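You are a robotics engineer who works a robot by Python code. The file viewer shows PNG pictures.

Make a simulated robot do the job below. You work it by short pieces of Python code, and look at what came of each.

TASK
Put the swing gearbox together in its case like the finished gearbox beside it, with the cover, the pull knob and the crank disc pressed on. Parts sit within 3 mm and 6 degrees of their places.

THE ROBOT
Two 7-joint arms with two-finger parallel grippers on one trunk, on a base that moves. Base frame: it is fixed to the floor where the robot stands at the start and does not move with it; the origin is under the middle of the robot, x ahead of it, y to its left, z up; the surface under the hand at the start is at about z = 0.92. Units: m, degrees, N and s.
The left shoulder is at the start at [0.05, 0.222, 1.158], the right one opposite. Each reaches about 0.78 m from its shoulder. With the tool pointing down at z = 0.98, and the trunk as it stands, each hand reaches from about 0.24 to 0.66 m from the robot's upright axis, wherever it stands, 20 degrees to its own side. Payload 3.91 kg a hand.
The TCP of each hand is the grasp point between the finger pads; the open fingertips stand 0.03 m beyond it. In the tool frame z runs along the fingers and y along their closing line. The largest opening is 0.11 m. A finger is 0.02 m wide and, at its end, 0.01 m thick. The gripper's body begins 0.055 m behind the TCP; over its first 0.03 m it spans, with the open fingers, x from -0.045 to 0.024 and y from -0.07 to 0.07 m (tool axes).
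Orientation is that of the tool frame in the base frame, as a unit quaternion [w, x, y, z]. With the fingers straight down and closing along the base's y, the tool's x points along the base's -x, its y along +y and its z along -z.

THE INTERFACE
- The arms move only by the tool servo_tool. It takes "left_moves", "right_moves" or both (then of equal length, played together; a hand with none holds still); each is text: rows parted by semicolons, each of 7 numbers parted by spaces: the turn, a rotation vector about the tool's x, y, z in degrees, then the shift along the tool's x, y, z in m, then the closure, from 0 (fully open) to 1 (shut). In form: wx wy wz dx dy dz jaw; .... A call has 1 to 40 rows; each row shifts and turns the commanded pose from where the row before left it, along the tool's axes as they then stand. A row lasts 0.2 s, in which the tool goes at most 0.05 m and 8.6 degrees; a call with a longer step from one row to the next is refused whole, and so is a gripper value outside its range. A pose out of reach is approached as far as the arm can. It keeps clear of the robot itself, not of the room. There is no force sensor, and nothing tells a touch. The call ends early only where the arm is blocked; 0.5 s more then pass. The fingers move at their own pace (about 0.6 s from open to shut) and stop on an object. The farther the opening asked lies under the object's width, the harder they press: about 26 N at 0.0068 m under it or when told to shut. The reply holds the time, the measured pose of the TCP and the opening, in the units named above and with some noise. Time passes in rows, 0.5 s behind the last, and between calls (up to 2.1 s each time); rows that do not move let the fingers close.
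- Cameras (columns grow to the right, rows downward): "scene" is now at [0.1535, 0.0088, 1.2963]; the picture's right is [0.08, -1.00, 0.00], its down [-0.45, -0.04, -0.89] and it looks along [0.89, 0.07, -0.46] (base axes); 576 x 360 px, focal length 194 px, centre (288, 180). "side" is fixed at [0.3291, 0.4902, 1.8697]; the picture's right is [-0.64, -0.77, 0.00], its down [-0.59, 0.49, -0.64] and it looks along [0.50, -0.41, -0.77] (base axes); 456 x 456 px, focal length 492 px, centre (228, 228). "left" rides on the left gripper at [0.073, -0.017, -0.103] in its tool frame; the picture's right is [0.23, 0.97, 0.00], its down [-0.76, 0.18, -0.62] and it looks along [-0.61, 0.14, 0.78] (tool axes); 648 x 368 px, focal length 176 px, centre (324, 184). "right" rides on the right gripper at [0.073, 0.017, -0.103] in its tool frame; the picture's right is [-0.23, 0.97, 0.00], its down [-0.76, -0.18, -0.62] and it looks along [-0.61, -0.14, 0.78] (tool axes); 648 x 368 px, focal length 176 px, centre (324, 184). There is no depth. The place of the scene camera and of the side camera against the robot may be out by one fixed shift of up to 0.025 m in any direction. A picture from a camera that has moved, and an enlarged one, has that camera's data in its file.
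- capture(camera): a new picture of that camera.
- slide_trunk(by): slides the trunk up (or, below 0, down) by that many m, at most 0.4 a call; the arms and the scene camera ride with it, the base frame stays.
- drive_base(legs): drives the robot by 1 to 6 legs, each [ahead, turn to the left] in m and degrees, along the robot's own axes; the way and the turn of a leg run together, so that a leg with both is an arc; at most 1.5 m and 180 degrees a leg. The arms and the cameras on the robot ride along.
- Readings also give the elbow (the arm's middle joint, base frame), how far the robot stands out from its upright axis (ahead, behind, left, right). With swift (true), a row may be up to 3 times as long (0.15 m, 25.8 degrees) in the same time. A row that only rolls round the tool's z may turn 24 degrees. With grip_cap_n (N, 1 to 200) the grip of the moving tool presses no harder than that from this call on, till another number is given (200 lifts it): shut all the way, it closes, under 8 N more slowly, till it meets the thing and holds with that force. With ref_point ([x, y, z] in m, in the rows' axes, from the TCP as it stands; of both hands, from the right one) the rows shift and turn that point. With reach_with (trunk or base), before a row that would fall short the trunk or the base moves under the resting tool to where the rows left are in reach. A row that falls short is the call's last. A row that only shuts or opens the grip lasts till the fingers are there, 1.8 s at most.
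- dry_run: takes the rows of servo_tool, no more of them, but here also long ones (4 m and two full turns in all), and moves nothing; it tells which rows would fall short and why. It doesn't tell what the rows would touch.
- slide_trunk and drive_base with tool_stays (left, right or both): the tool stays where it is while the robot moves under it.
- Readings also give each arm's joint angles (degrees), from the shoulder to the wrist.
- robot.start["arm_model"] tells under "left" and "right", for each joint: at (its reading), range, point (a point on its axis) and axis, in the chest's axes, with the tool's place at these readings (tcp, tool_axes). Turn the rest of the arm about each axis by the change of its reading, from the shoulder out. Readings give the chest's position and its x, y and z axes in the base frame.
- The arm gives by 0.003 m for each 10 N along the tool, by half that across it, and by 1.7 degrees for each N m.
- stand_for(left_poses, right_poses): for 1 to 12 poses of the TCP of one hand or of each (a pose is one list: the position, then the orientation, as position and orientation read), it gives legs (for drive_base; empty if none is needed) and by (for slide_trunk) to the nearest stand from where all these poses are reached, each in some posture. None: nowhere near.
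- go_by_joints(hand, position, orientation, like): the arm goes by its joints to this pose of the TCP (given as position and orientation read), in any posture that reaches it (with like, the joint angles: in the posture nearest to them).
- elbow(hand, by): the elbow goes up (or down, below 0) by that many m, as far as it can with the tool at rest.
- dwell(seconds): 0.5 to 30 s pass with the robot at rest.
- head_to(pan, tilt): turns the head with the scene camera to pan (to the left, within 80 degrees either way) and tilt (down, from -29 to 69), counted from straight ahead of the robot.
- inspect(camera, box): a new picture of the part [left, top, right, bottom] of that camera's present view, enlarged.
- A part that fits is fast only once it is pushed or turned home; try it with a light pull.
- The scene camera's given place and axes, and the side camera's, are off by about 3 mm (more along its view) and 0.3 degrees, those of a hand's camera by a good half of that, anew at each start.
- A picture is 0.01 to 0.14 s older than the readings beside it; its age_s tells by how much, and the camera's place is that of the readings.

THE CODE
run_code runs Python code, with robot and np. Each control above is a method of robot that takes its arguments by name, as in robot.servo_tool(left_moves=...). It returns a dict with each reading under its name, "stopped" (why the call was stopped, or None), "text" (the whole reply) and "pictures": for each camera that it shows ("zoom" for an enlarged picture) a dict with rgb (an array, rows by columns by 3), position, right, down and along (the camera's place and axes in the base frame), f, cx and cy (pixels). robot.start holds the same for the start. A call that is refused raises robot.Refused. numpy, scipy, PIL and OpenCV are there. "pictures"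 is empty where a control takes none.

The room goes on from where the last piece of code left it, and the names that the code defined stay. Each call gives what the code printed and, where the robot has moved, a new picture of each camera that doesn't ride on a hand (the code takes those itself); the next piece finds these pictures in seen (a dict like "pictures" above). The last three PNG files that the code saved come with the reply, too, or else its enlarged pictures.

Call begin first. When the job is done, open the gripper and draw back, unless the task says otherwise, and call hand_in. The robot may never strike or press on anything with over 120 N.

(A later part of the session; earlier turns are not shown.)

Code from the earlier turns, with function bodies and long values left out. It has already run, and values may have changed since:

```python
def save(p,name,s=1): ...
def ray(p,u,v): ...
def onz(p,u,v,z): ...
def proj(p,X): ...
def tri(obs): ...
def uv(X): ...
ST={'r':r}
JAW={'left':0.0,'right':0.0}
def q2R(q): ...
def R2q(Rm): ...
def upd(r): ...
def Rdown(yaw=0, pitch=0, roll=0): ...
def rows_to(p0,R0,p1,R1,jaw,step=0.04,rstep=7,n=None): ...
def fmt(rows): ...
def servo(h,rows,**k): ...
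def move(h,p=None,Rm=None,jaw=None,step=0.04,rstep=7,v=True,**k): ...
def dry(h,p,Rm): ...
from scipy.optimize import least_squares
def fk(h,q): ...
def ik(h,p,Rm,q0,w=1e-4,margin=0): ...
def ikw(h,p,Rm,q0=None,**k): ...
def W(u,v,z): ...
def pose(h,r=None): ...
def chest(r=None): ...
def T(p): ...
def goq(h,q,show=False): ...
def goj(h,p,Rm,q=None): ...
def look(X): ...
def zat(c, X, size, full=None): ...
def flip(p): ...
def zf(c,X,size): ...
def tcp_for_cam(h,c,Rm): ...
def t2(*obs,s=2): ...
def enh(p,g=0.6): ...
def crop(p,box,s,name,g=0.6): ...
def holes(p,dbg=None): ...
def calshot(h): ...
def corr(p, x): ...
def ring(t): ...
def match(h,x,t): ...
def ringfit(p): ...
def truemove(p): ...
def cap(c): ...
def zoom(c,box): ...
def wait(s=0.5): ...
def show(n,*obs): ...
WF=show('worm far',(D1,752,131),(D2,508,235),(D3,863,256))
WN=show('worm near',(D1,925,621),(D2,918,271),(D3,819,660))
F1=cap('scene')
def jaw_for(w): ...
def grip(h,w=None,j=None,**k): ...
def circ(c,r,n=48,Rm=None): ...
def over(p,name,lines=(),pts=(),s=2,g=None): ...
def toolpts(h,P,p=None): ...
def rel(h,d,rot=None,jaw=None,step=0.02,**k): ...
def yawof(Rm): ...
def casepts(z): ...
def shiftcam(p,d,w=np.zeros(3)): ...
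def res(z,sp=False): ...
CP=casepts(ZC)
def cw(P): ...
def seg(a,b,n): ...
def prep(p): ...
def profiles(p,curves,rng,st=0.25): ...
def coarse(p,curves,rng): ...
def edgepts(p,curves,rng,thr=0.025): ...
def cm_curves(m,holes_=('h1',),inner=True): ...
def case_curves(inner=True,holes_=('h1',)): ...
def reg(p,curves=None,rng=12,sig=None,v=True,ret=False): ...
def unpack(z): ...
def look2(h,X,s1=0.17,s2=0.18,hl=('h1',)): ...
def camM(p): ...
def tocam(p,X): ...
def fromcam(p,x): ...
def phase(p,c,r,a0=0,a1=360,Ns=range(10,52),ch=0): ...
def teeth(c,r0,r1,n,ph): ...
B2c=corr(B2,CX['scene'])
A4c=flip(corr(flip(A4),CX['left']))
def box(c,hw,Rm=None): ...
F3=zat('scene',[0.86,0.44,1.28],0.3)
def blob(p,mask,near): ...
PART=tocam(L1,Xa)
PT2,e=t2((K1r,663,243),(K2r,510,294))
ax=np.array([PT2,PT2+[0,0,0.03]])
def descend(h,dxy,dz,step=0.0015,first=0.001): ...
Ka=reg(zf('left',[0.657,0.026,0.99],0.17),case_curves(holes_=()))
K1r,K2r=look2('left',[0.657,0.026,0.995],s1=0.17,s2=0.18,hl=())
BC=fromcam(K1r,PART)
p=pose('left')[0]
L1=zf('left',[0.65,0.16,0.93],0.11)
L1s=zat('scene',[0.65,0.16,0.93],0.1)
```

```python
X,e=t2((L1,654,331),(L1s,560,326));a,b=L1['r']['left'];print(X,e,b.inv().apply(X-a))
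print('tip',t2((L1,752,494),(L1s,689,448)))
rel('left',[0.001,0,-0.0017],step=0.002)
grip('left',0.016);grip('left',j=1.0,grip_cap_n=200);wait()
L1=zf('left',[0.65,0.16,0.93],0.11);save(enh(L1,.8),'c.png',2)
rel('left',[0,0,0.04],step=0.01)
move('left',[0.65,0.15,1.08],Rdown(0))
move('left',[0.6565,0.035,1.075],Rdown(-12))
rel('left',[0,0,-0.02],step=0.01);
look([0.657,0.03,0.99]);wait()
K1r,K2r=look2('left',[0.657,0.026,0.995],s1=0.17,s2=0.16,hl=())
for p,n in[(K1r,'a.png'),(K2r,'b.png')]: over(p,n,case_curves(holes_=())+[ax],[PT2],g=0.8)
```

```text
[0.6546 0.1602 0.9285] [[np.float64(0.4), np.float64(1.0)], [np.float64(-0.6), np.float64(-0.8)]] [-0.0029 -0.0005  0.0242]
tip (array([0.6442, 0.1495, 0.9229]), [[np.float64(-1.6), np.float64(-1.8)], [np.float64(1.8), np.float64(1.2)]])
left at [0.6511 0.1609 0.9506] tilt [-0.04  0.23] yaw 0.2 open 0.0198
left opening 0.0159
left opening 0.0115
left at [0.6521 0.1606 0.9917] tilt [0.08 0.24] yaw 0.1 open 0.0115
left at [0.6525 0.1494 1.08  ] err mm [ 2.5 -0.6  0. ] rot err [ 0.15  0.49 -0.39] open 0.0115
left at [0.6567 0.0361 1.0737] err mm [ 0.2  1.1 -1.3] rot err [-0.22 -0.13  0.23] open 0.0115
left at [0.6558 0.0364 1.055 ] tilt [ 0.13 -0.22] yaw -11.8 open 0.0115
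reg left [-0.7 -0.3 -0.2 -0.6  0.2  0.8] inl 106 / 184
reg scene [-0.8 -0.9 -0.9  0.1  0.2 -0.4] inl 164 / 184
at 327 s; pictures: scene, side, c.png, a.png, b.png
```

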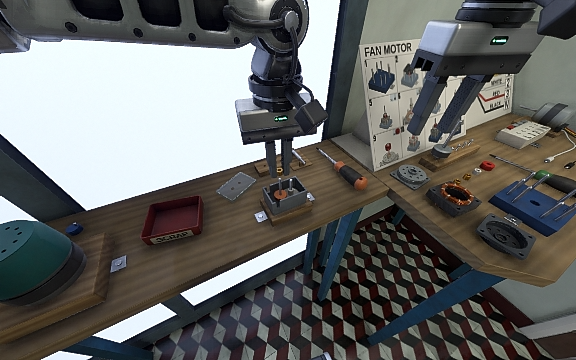

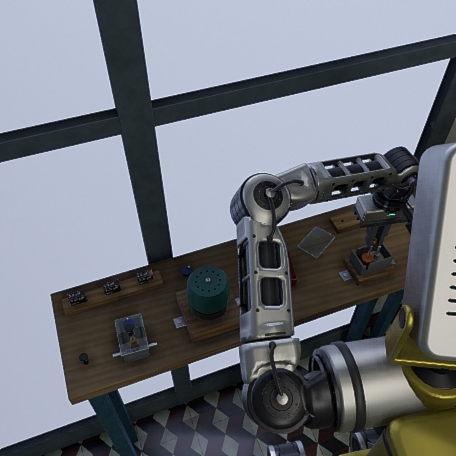

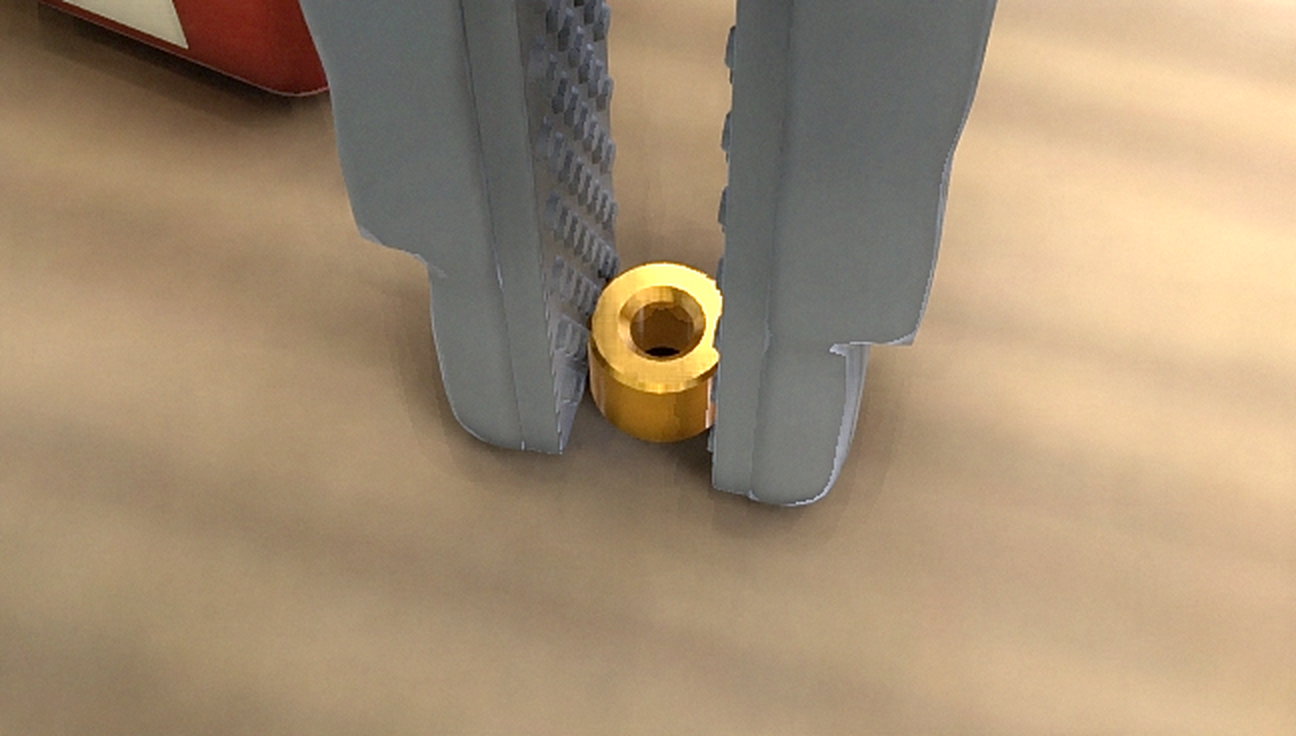

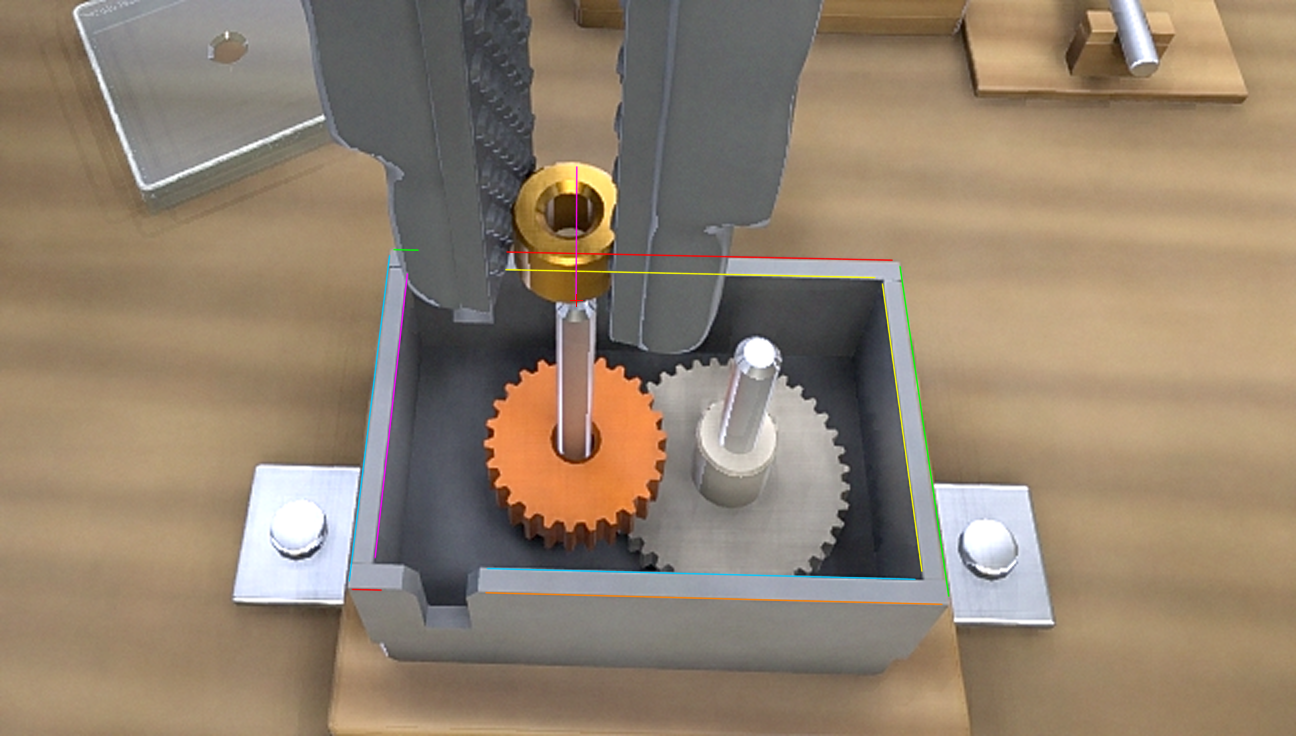

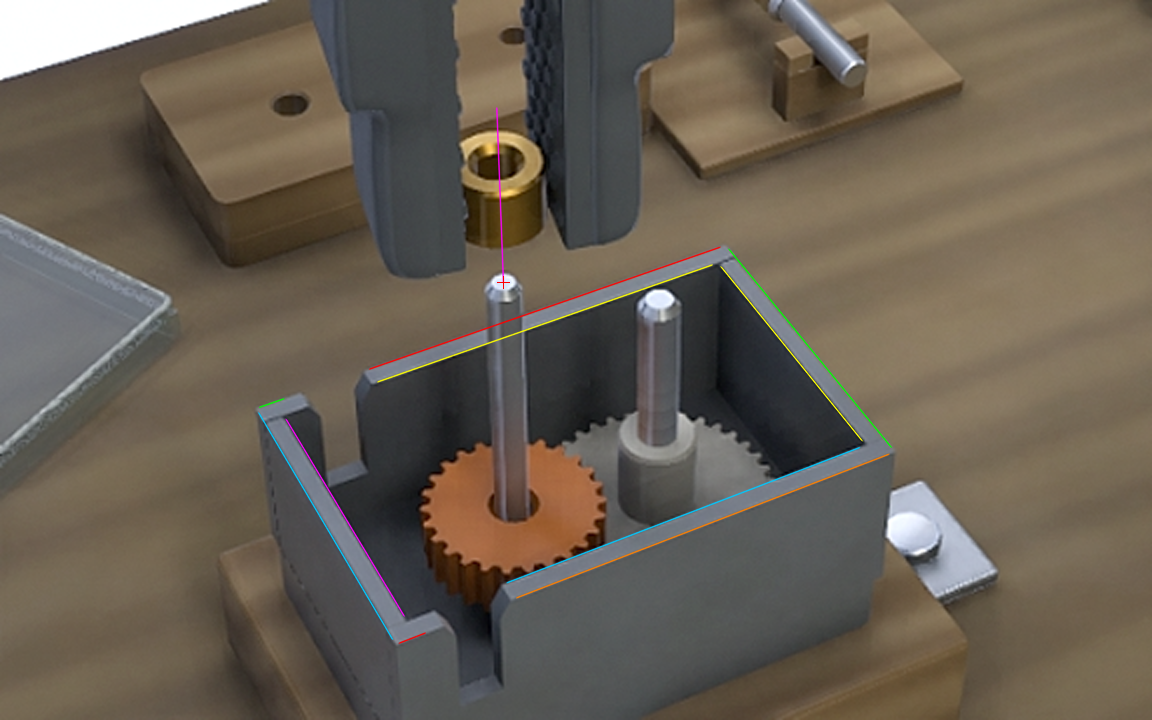

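```python
def fitcirc(views,c0,r0,n=40,rr=(3,2,1.5),fixr=False,v=True):
    x=np.r_[c0,r0]
    for k in rr:
        D=[edgepts(p,[circ(x[:3],x[3],n)],k) for p in views]
        f=lambda x:np.concatenate([((proj(p,circ(x[:3],x[3],n))-E)*N).sum(1)[ok] for p,(E,N,ok) in zip(views,D)])
        for it in range(2):
            w=1/np.sqrt(1+(f(x)/0.6)**2)
            x=least_squares(lambda x:np.r_[f(x)*w,(x[3]-r0)/(1e-6 if fixr else 0.001),(x[:3]-c0)/0.003],x,x_scale=1e-3).x
    if v: print('circle',x,'med',np.median(np.abs(f(x))).round(2))
    return x[:3],x[3]
BC,e=t2((K1r,569,208),(K2r,496,161));print(BC,e)
BCf,rb=fitcirc([K1r,K2r],BC,0.0037)
PT2,e=t2((K1r,576,298),(K2r,504,281));print(PT2,e)
PT2=np.array([0.6571,0.0351,1.0122])
PART=tocam(K1r,BCf)
descend('left',(PT2-BCf)[:2],PT2[2]+0.0105-BCf[2],step=0.004);wait()
def check(h,r,tgt,s1=0.17,s2=0.16,X=[0.657,0.026,0.995],ro=0.0064,hh=0.0095,curves=None):
    global K1r,K2r
    K1r,K2r=look2(h,X,s1=s1,s2=s2,hl=())
    c=fromcam(K1r,PART);cf,_=fitcirc([K1r,K2r],c,r,fixr=True);print('by cam',((c-tgt)*1000).round(2),'by fit',((cf-tgt)*1000).round(2))
    for p,n in[(K1r,'a.png'),(K2r,'b.png')]: over(p,n,[circ(cf,r),circ(cf-[0,0,hh],ro),np.array([tgt,tgt+[0,0,.03]])],[tgt],g=0.8)
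    return c,cf
c,cf=check('left',rb,PT2)
```

```text
[0.6569 0.0358 1.0339] [[np.float64(1.2), np.float64(1.6)], [np.float64(-1.4), np.float64(-0.8)]]
circle [0.657  0.0358 1.0337 0.0037] med 0.28
[0.6573 0.035  1.0122] [[np.float64(0.6), np.float64(0.8)], [np.float64(-0.8), np.float64(-0.4)]]
left at [0.6553 0.0345 1.0446] moved [ -0.6  -2.1 -10.6] tilt [ 0.24 -0.22] open 0.0115
reg left [-1.1 -0.5 -1.2 -0.7  0.9  0.8] inl 101 / 184
reg scene [-0.8 -0.9 -0.9  0.1  0.2 -0.5] inl 149 / 184
circle [0.6559 0.0341 1.022  0.0037] med 0.3
by cam [-1.28 -1.05  9.96] by fit [-1.23 -1.03  9.82]
at 329 s; pictures: scene, side, a.png, b.png
```

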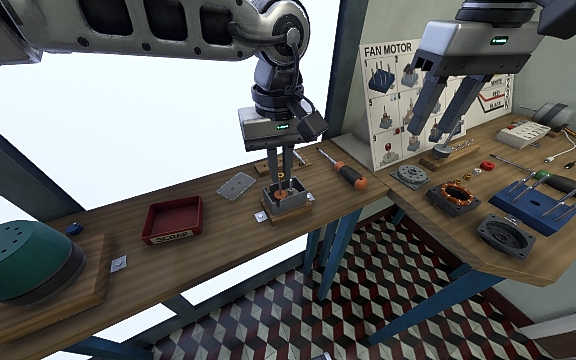

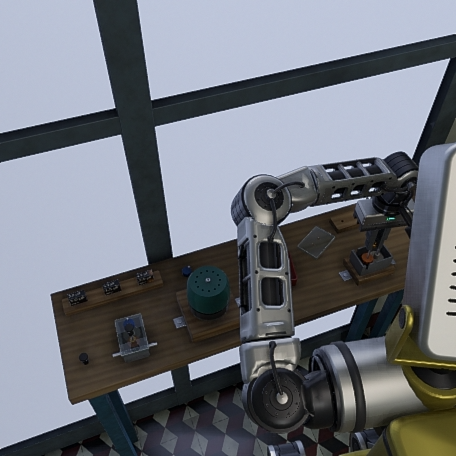

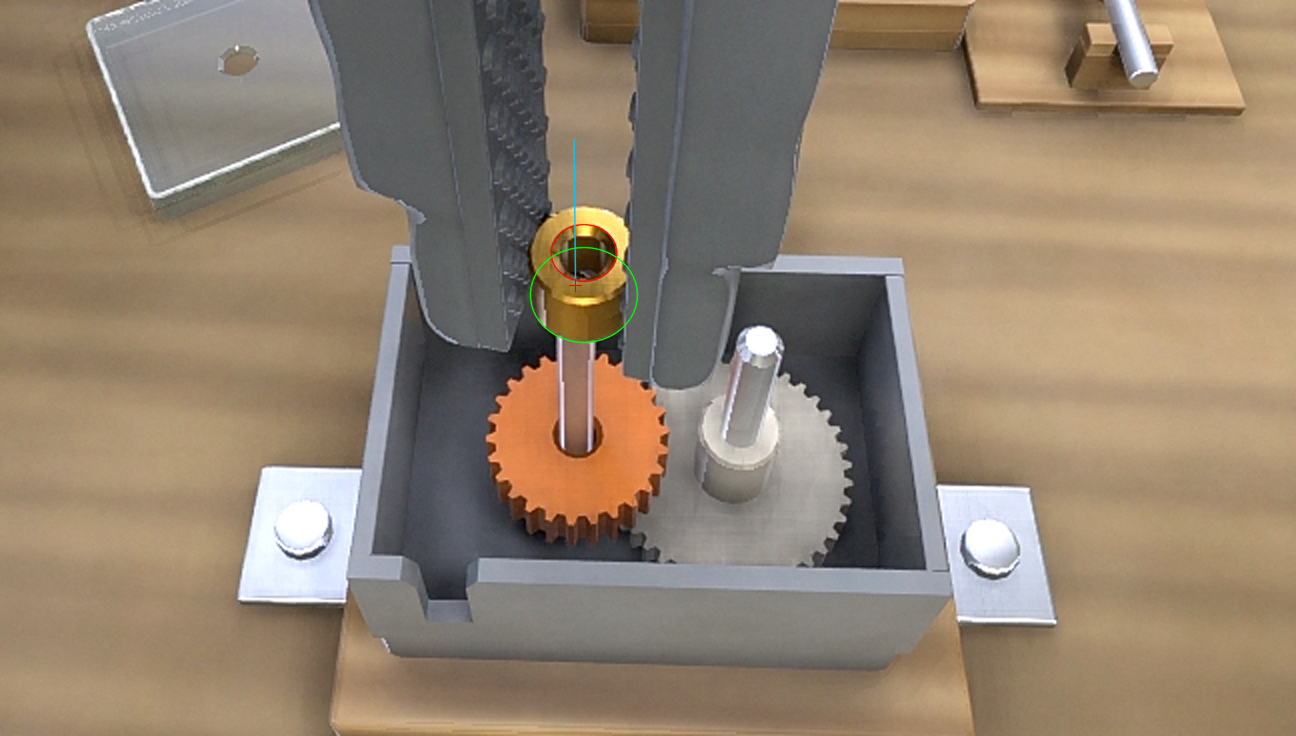

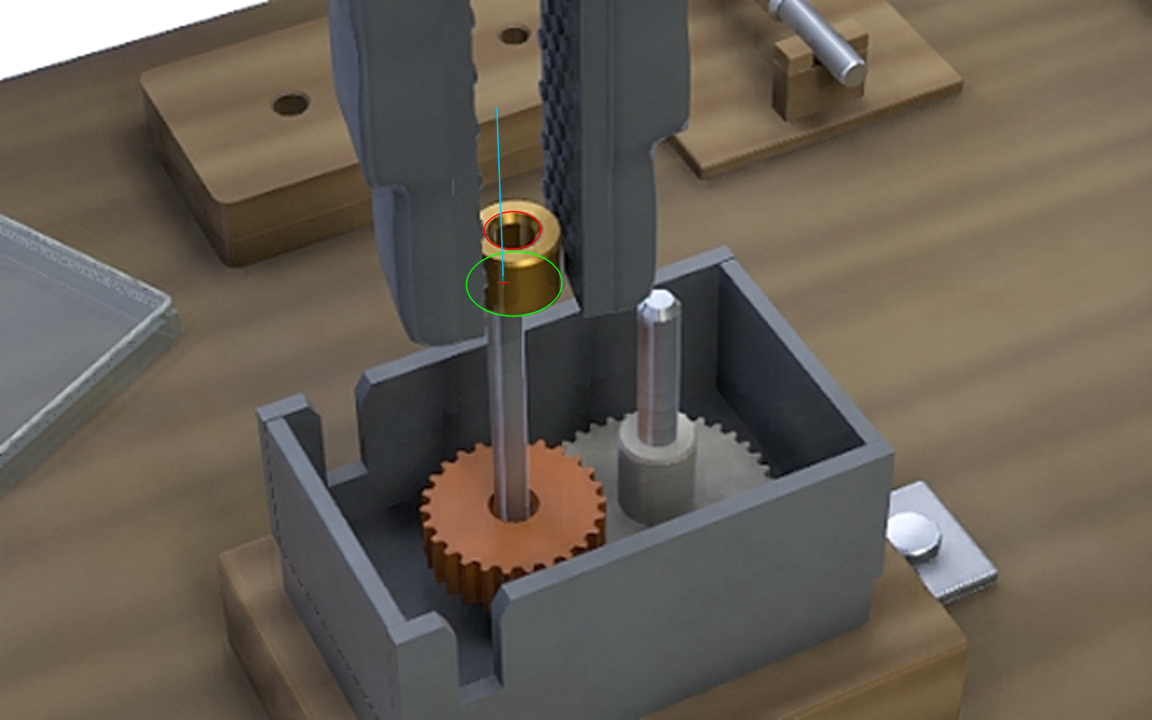

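```python
def partpos(h,s=0.17):
    p=reg(zf(h,[0.657,0.026,0.995],s),case_curves(holes_=()),v=False,rng=8);return fromcam(p,PART),p
def cmd(h,*ds):
    bi=pose(h)[1].inv();return servo(h,[[0,0,0,*bi.apply(d),JAW[h]] for d in ds])
cum=c-PT2
LOG=[]
for d in [(0.0012,0.001,0.003),(0,0,0.001),(0,0,-0.001),(0,0,0.001),(0,0,-0.001),(0,0,0.0002),(0,0,-0.0002),(0,0,0.00005),(0,0,-0.00005),(0,0,0.002),(0,0,-0.002)]:
    cmd('left',d);wait();cum=cum+d;X,_=partpos('left');LOG.append(X-PT2-cum)
    print((cum*1000).round(2),((X-PT2)*1000).round(2),((X-PT2-cum)*1000).round(2),ST['r']['left_joint angles'],ST['r']['chest position'])
save(_,'a.png')
```

```text
[-0.08 -0.05 12.96] [-0.78 -0.31 13.71] [-0.7  -0.26  0.75] [112.4, -1.7, -101.5, 81.5, -65.9, 82.0, -100.5] [0.3324, 0.0999, 1.1599]
[-0.08 -0.05 13.96] [-0.85 -0.29 14.97] [-0.78 -0.24  1.  ] [112.5, -1.7, -101.4, 81.4, -65.9, 82.1, -100.6] [0.3324, 0.1, 1.1599]
[-0.08 -0.05 12.96] [-0.7  -0.16 13.48] [-0.62 -0.12  0.51] [112.4, -1.7, -101.4, 81.5, -66.0, 82.0, -100.5] [0.3324, 0.0999, 1.1599]
[-0.08 -0.05 13.96] [-0.76 -0.16 14.55] [-0.68 -0.11  0.58] [112.5, -1.6, -101.4, 81.4, -65.9, 82.1, -100.6] [0.3324, 0.1, 1.1599]
[-0.08 -0.05 12.96] [-0.72 -0.15 13.65] [-0.65 -0.1   0.68] [112.4, -1.6, -101.4, 81.5, -66.0, 82.0, -100.5] [0.3324, 0.0999, 1.1599]
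[-0.08 -0.05 13.16] [-0.73 -0.18 13.67] [-0.65 -0.14  0.51] [112.4, -1.7, -101.4, 81.5, -66.0, 82.0, -100.5] [0.3324, 0.1, 1.1599]
[-0.08 -0.05 12.96] [ 0.14 -0.68 13.36] [ 0.22 -0.63  0.39] [112.3, -1.7, -101.4, 81.2, -66.0, 82.1, -100.7] [0.3324, 0.0999, 1.1599]
[-0.08 -0.05 13.01] [ 0.15 -0.66 13.39] [ 0.23 -0.61  0.38] [112.3, -1.7, -101.4, 81.2, -66.0, 82.1, -100.7] [0.3324, 0.1, 1.1599]
[-0.08 -0.05 12.96] [ 0.59  0.17 13.6 ] [0.67 0.22 0.63] [112.3, -1.6, -101.5, 81.4, -66.0, 82.1, -100.7] [0.3324, 0.1, 1.1599]
[-0.08 -0.05 14.96] [ 0.52  0.04 15.51] [0.6  0.09 0.55] [112.5, -1.6, -101.3, 81.3, -65.9, 82.3, -100.8] [0.3324, 0.1, 1.1599]
[-0.08 -0.05 12.96] [ 0.55  0.14 13.41] [0.63 0.19 0.45] [112.3, -1.6, -101.4, 81.4, -66.1, 82.1, -100.7] [0.3324, 0.0999, 1.1599]
at 339 s; pictures: scene, side, a.png
```

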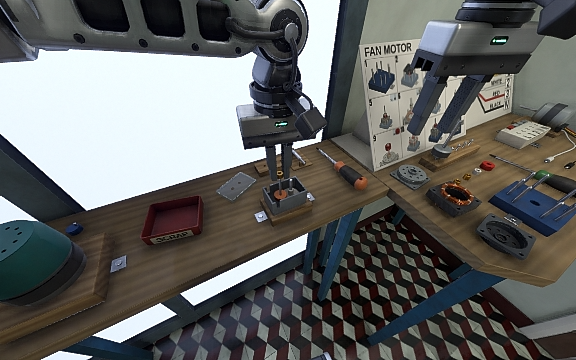

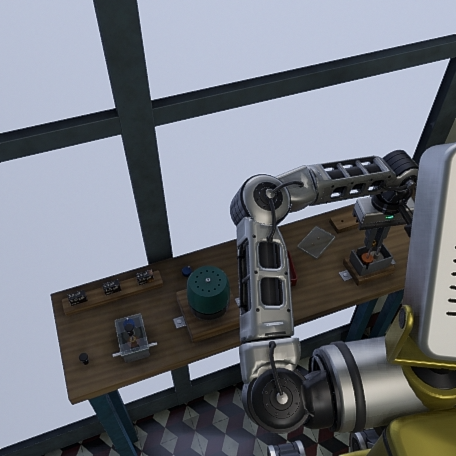

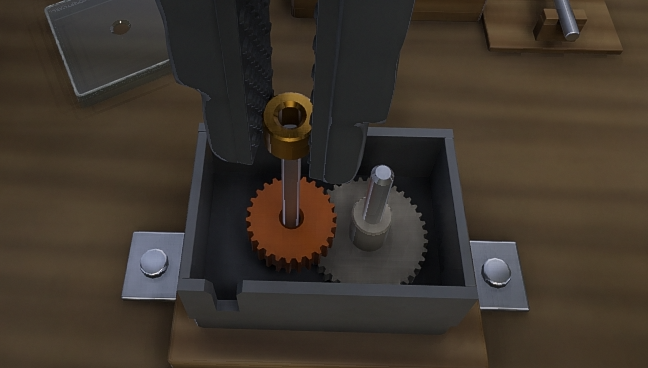

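```python
def centre(h,tgt,dz,tol=0.0003,n=10,pp=None):
    pp=pp or partpos
    for i in range(n):
        X,p=pp(h);e=X-tgt-[0,0,dz];print('  err',(e*1000).round(2))
        if np.hypot(*e[:2])<tol and abs(e[2])<0.0008: return X,p
        cmd(h,-e*[0.85,0.85,1]);wait()
    return pp(h)
def stepdown(h,tgt,zend,step=0.0015,tol=0.0007,free=None,pp=None):
    pp=pp or partpos
    X,p=pp(h);lag=0
    while X[2]-tgt[2]>zend+0.0003:
        d=min(step,X[2]-tgt[2]-zend);cmd(h,(0,0,-d/2),(0,0,-d/2));wait()
        Xn,p=pp(h);lag=max(0,lag+d-(X[2]-Xn[2]));X=Xn;e=X-tgt;print('  at',(e*1000).round(2),'lag %.1f'%(lag*1000))
        if lag>0.0016: print('resisting');break
        if np.hypot(*e[:2])>tol and (free is None or e[2]>free): print('off axis');break
    return X,p
X,p=centre('left',PT2,0.011)
X,p=stepdown('left',PT2,0.002,free=0.006)
c,cf=check('left',rb,PT2)
```

```text
err [0.55 0.14 2.41]
  err [-0.91 -0.21 -0.48]
  err [0.58 0.14 0.66]
  err [-0.78 -0.17  0.36]
  err [ 0.59  0.19 -0.37]
  err [0.73 0.2  0.2 ]
  err [ 0.22 -0.7   0.27]
  err [-0.47 -0.24  0.35]
  err [-0.7  -0.12 -0.64]
  err [-0.11  0.74 -0.65]
  at [ 0.11 -0.22  9.79] lag 0.0
  at [ 0.18 -0.32  7.86] lag 0.0
  at [ 0.14 -0.26  6.61] lag 0.3
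  at [ 0.16 -0.25  4.43] lag 0.0
  at [ 0.18 -0.33  3.23] lag 0.3
  at [ 0.07 -0.38  2.29] lag 0.6
reg left [-1.3  0.7 -1.2  0.2  1.   1.2] inl 110 / 184
reg scene [-0.8 -0.9 -0.9  0.1  0.2 -0.4] inl 135 / 184
circle [0.6575 0.0347 1.0139 0.0037] med 0.3
by cam [ 0.07 -0.39  2.32] by fit [ 0.42 -0.38  1.67]
at 356 s; pictures: scene, side, a.png, b.png
```

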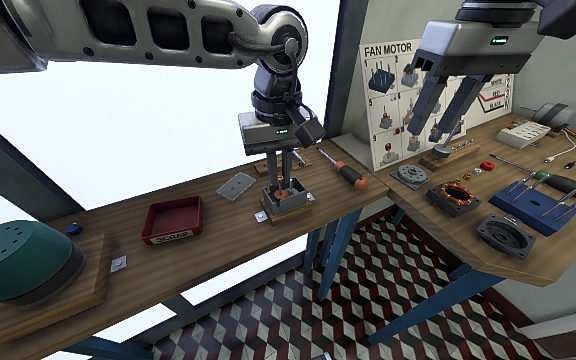

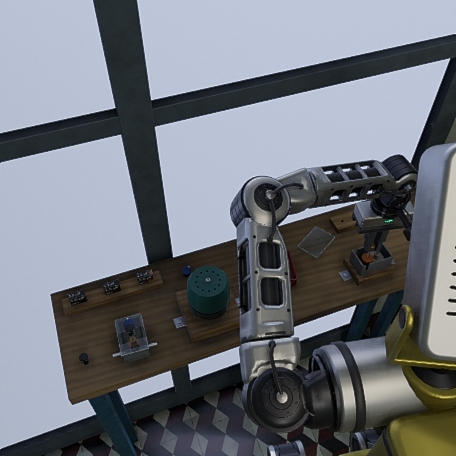

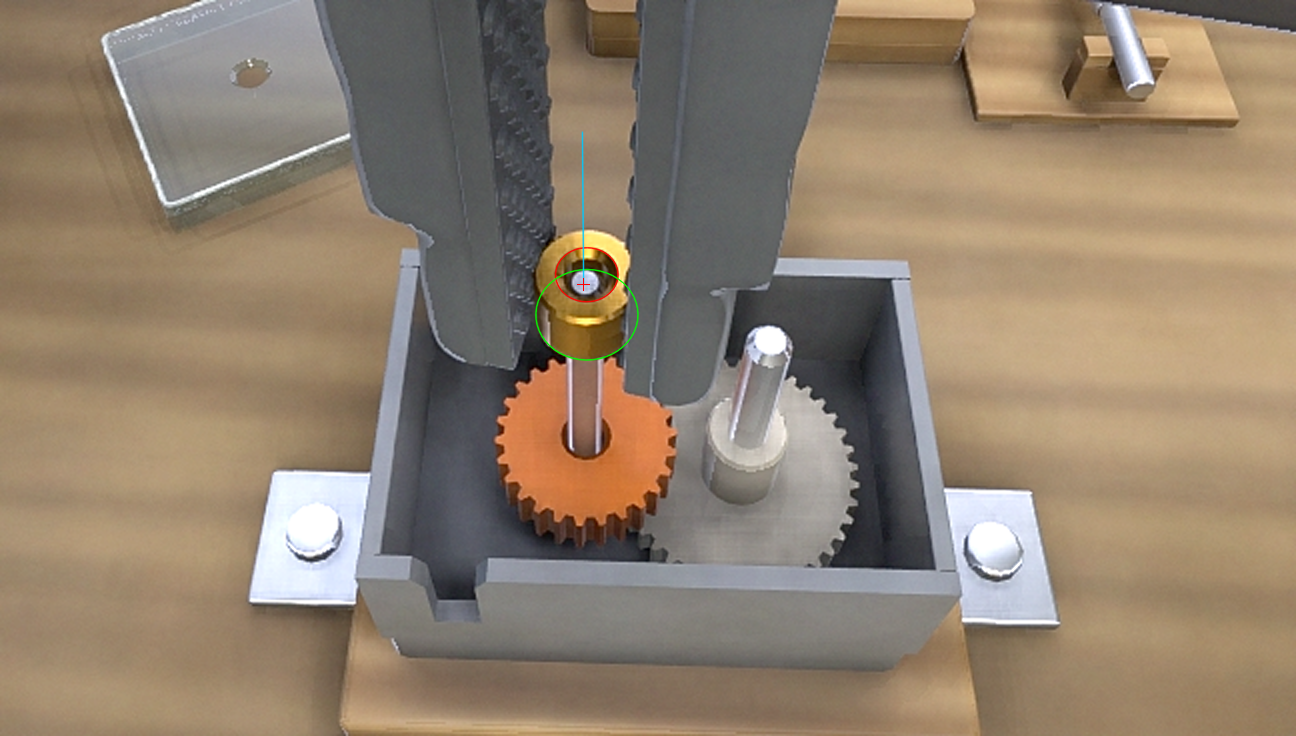

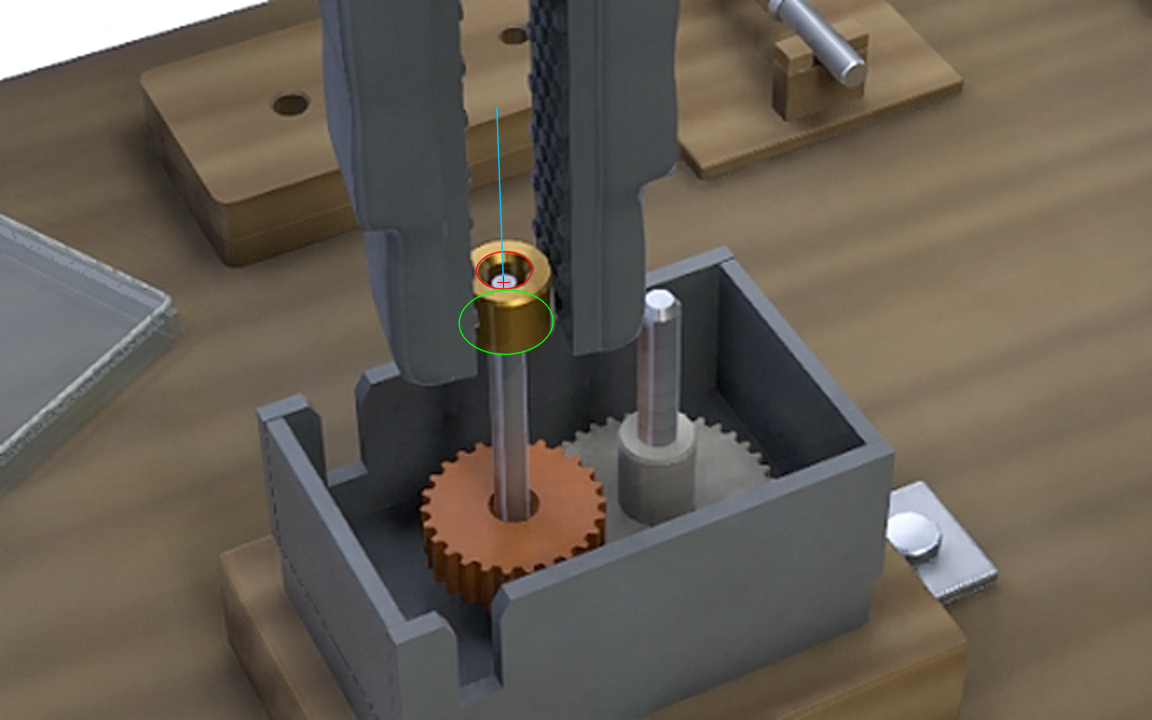

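```python
X,p=stepdown('left',PT2,-0.016,step=0.004,free=0.006)
save(enh(p,.8),'c.png',2)
grip('left',0.0165);wait()
rel('left',[0,0,0.05],step=0.01);wait()
K1r,K2r=look2('left',[0.657,0.026,0.985],s1=0.17,s2=0.16,hl=())
cf,_=fitcirc([K1r,K2r],CP['h1']+[0,0,0.0255],0.0037,fixr=True)
for p,n in[(K1r,'a.png'),(K2r,'b.png')]: over(p,n,[circ(cf,0.0037),circ(CP['h1']+[0,0,0.016],0.0133)],[PT2],g=0.8)
```

```text
at [ 0.06 -0.36 -2.33] lag 0.0
  at [ 0.24 -0.05 -5.48] lag 0.8
  at [ 0.28 -0.13 -8.98] lag 1.3
  at [ -0.08  -0.52 -13.75] lag 0.6
  at [ -0.82  -0.06 -16.04] lag 0.5
left opening 0.0167
left at [0.657  0.0356 1.0669] tilt [ 0.13 -0.22] yaw -11.8 open 0.0167
reg left [-0.6  0.2 -1.1 -0.2  0.8  1.2] inl 124 / 184
reg scene [-0.6 -0.9 -0.9  0.2  0.2 -0.6] inl 168 / 184
circle [0.6572 0.0349 0.9783 0.0037] med 0.17
at 365 s; pictures: scene, side, c.png, a.png, b.png
```

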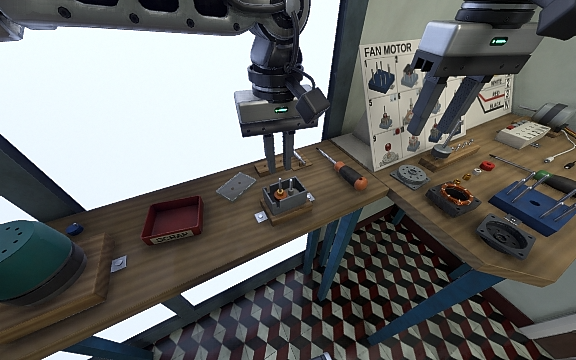

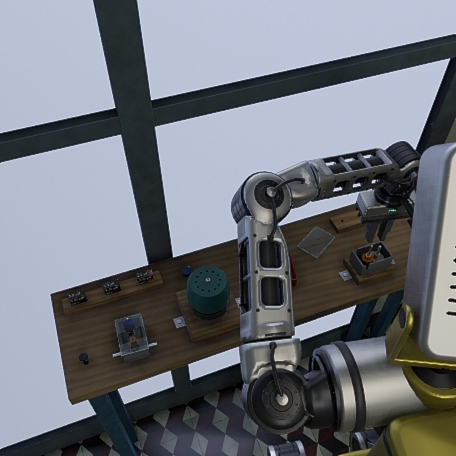

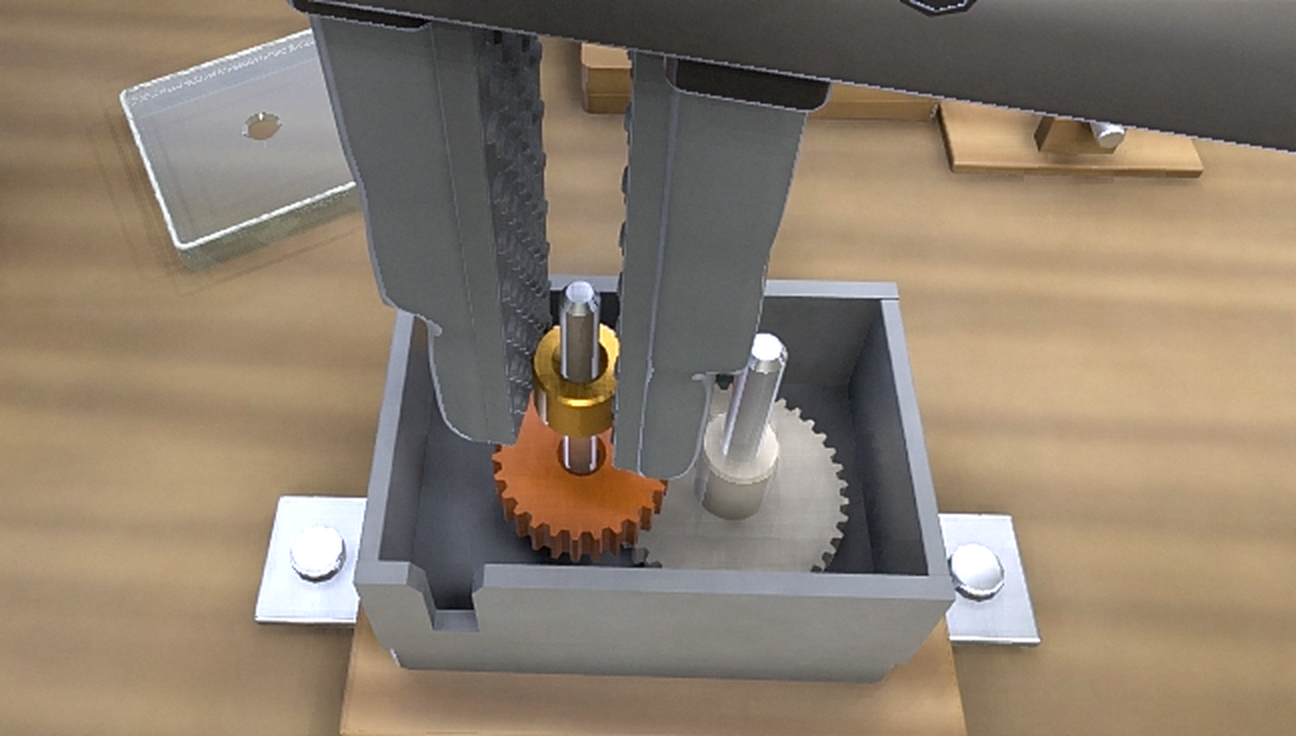

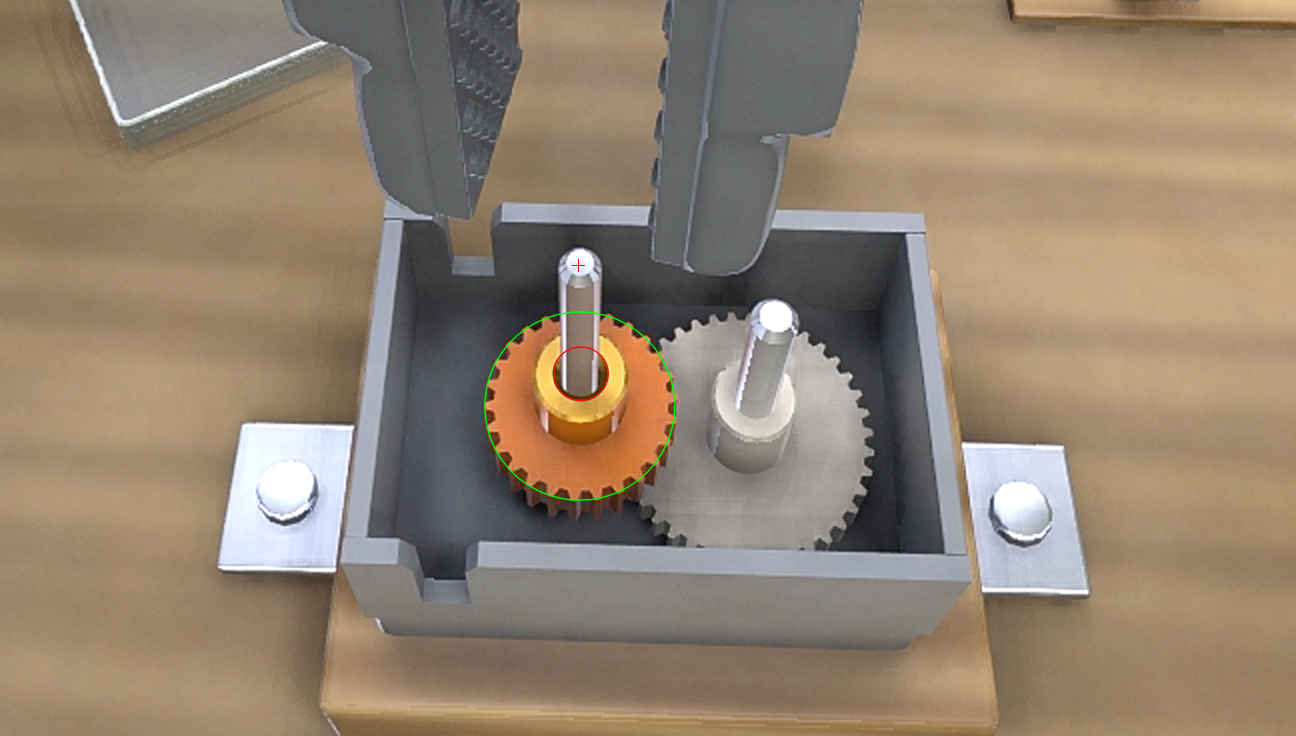

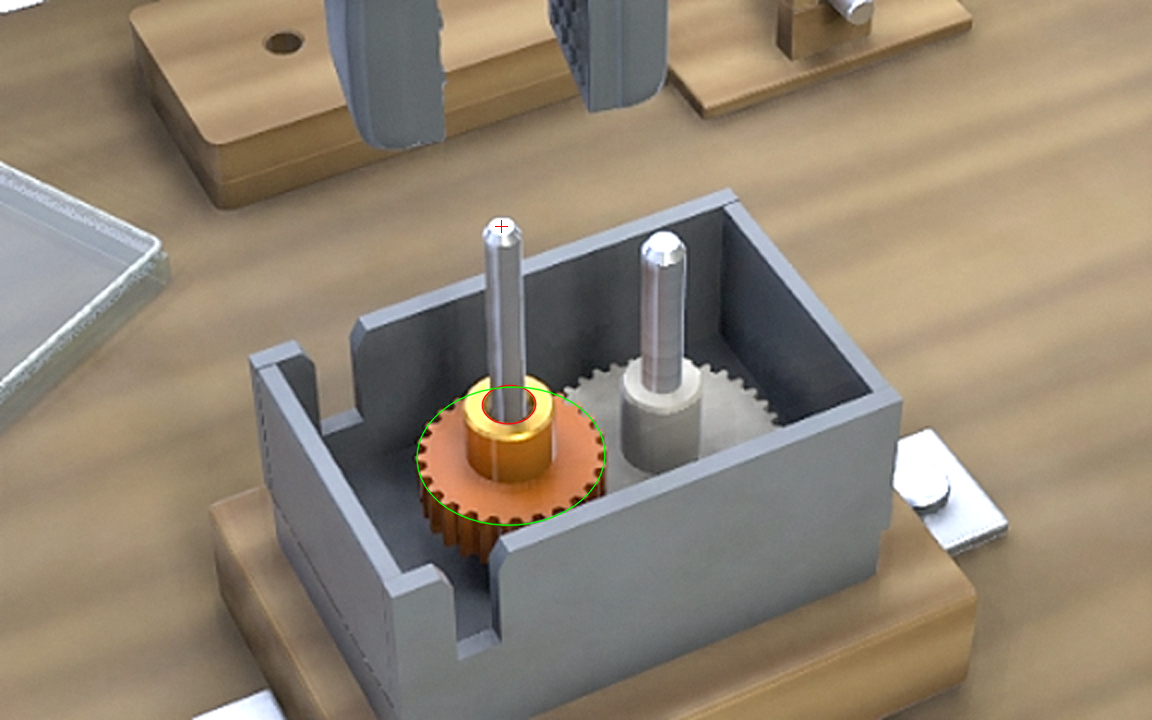

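```python
move('left',[0.66,0.15,1.12],Rdown(20))
move('left',[0.76,0.25,1.13],Rdown(60,15));wait()
M1=flip(cap('left'));save(M1,'a.png',2)
move('left',[0.60,0.30,1.14],Rdown(0))
move('right',[0.72,-0.06,1.10],Rdown(-50,15));wait()
M2=flip(cap('right'));save(M2,'b.png',2)
look([0.86,-0.2,1.0]);wait();M3=zat('scene',[0.87,-0.22,1.0],0.35);save(M3,'c.png',2)
```

```text
left at [0.6587 0.1491 1.1211] err mm [-1.3 -0.9  1.1] rot err [-0.33  0.25  0.1 ] open 0.0167
left at [0.7601 0.2501 1.1285] err mm [ 0.1  0.1 -1.5] rot err [ 0.28 -0.07  0.24] open 0.0167
left at [0.5987 0.3019 1.1407] err mm [-1.3  1.9  0.7] rot err [-0.34 -0.06 -0.03] open 0.0167
right at [ 0.7211 -0.062   1.0998] err mm [ 1.1 -2.  -0.2] rot err [-0.27  0.04 -0.22] open 0.0398
at 375 s; pictures: scene, side, a.png, b.png, c.png
```

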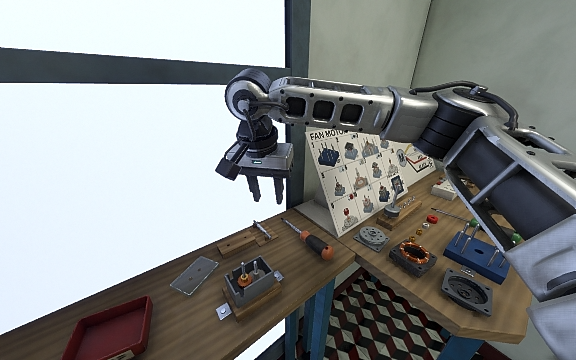

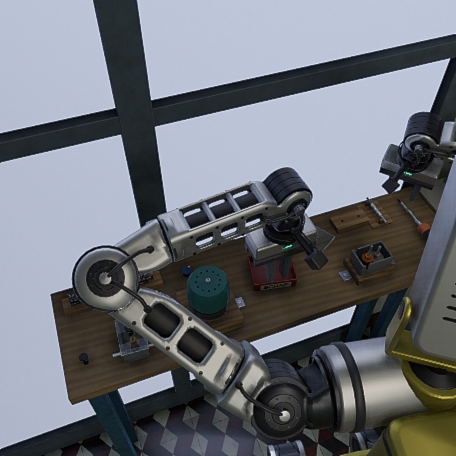

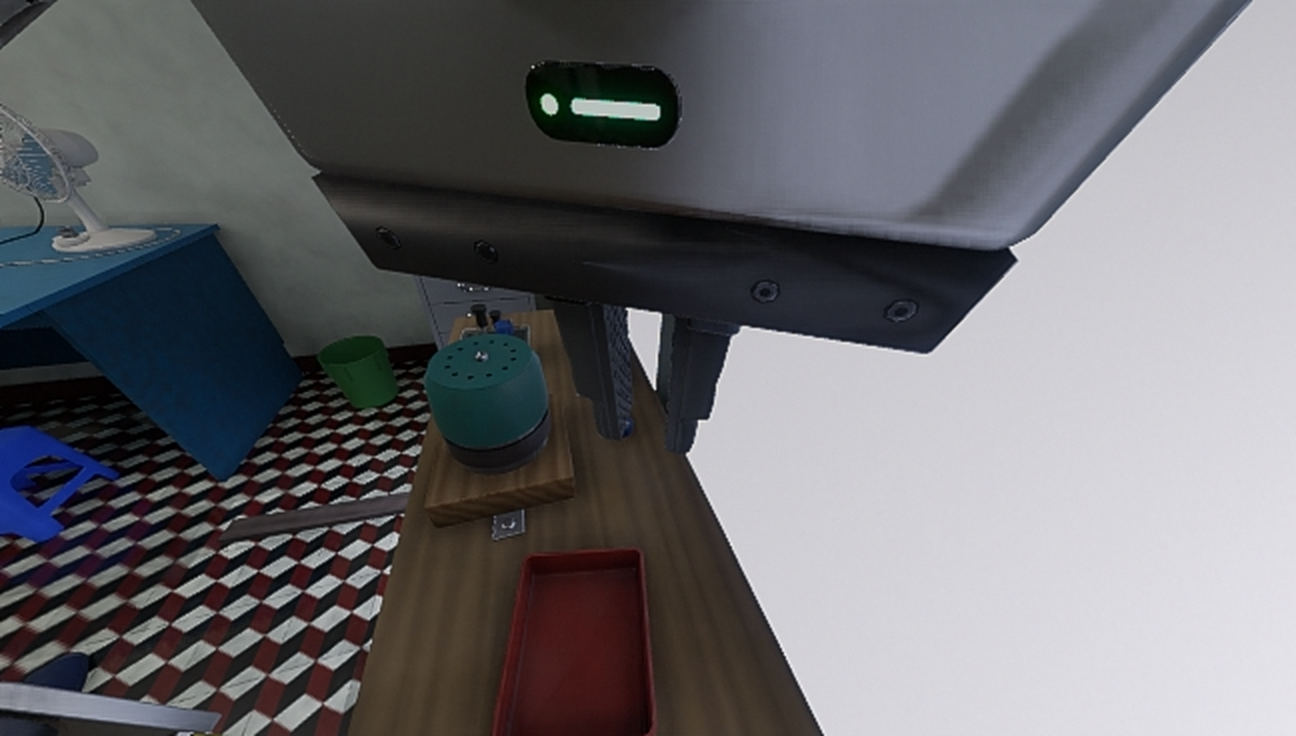

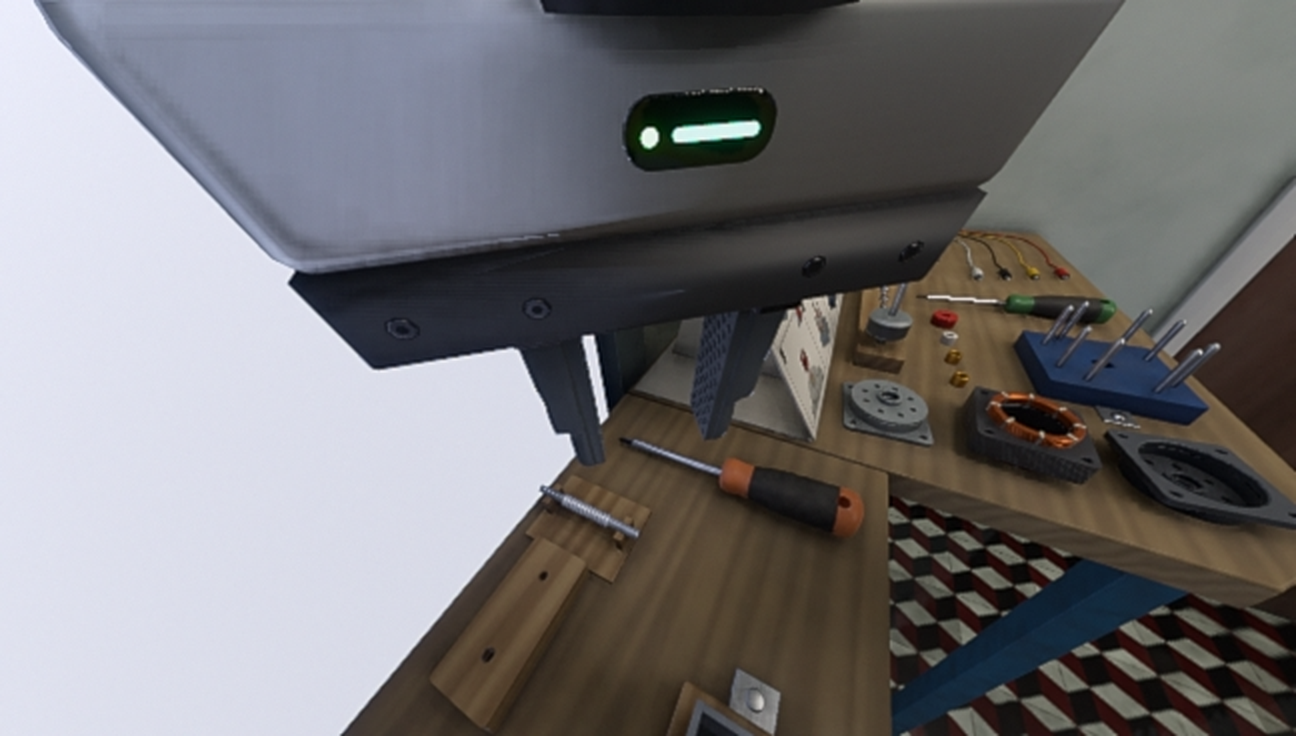

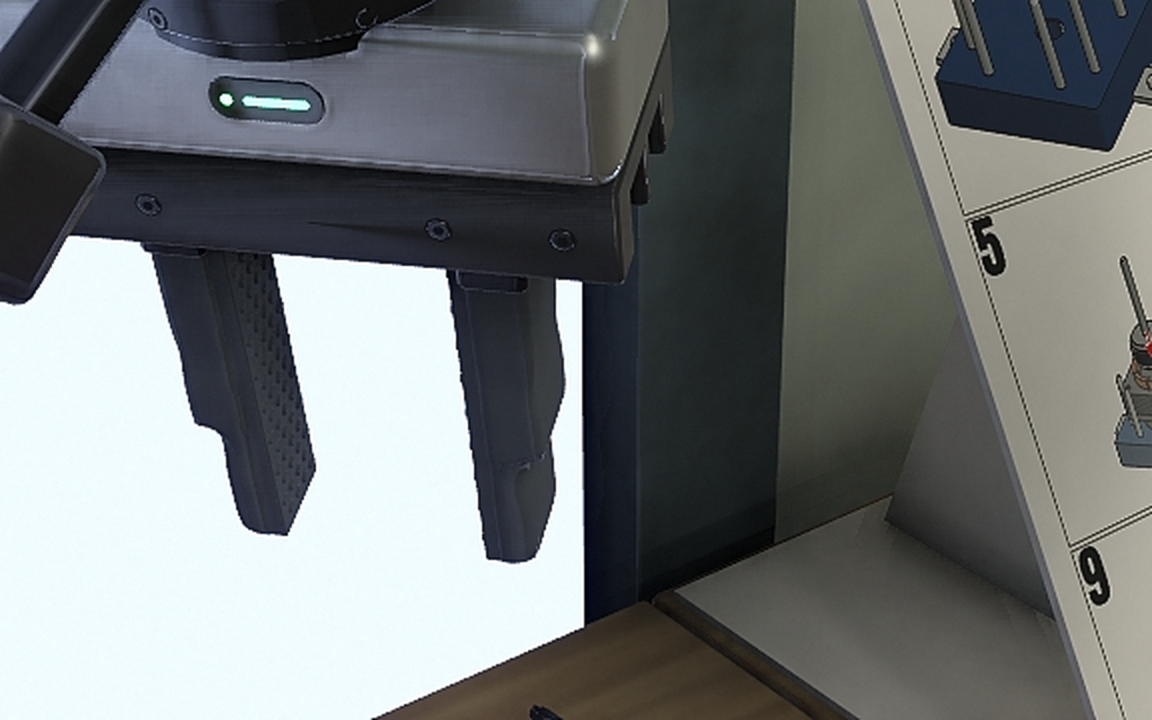

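```python
def vline(*obs):
    A=[];b=[]
    for p,u,v in obs:
        o,d=ray(p,u/2,v/2);n=np.array([-d[1],d[0]]);n/=np.linalg.norm(n);A.append(n);b.append(n@o[:2])
    x=np.linalg.lstsq(np.array(A),np.array(b),rcond=None)[0];return x,(np.array(A)@x-b).round(4)
print('jamb back',vline((M2,597,350),(M3,584,500)))
print('jamb front',vline((M2,615,350),(M3,638,500)))
print('mullion front R',vline((M1,661,330),(F3,606,500),(A4c,455,20),(B2c,657,60)))
print('mullion back R',vline((F3,632,500),(A4c,486,20),(B2c,675,60),(L1s if 0 else F1,372,270)))
o,d=ray(F3,632/2,500/2);print(o+d*(0.4265-o[1])/d[1])
print('table corner',t2((M2,632,393),(M3,648,601))[0])
```

```text
jamb back (array([ 0.8759, -0.2266]), array([-0.,  0.]))
jamb front (array([ 0.8583, -0.2345]), array([0., 0.]))
mullion front R (array([0.8368, 0.4293]), array([-0.0001,  0.0006,  0.0003, -0.0008]))
mullion back R (array([0.8554, 0.4281]), array([ 0.001 ,  0.0002, -0.0007, -0.0006]))
[0.8535 0.4265 1.247 ]
table corner [ 0.8341 -0.2201  0.934 ]
at 375 s; pictures: none, as the robot has not moved
```

```python
move('right',[0.745,-0.083,1.02],Rdown(-0.5),jaw=jaw_for(0.022))
move('right',[0.748,-0.083,0.985],Rdown(-0.5),step=0.01)
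look([0.78,-0.083,0.94]);wait()
G1=zf('right',[0.77,-0.083,0.94],0.15);over(G1,'a.png',[toolpts('right',[[-0.009,0.011,0.0287],[-0.009,-0.011,0.0287]],G1)],[WN,WF],g=0.8)
G2=zat('scene',[0.78,-0.083,0.945],0.15);over(G2,'b.png',[toolpts('right',[[-0.009,0.011,0.0287],[-0.009,-0.011,0.0287]],G1)],[WN,WF],g=0.8)
```

```text
right at [ 0.7445 -0.0824  1.0185] err mm [-0.5  0.6 -1.5] rot err [0.17 0.38 0.11] open 0.0216
right at [ 0.7486 -0.0839  0.984 ] err mm [ 0.6 -0.9 -1. ] rot err [-0.23 -0.04  0.11] open 0.0216
at 380 s; pictures: scene, side, a.png, b.png
```

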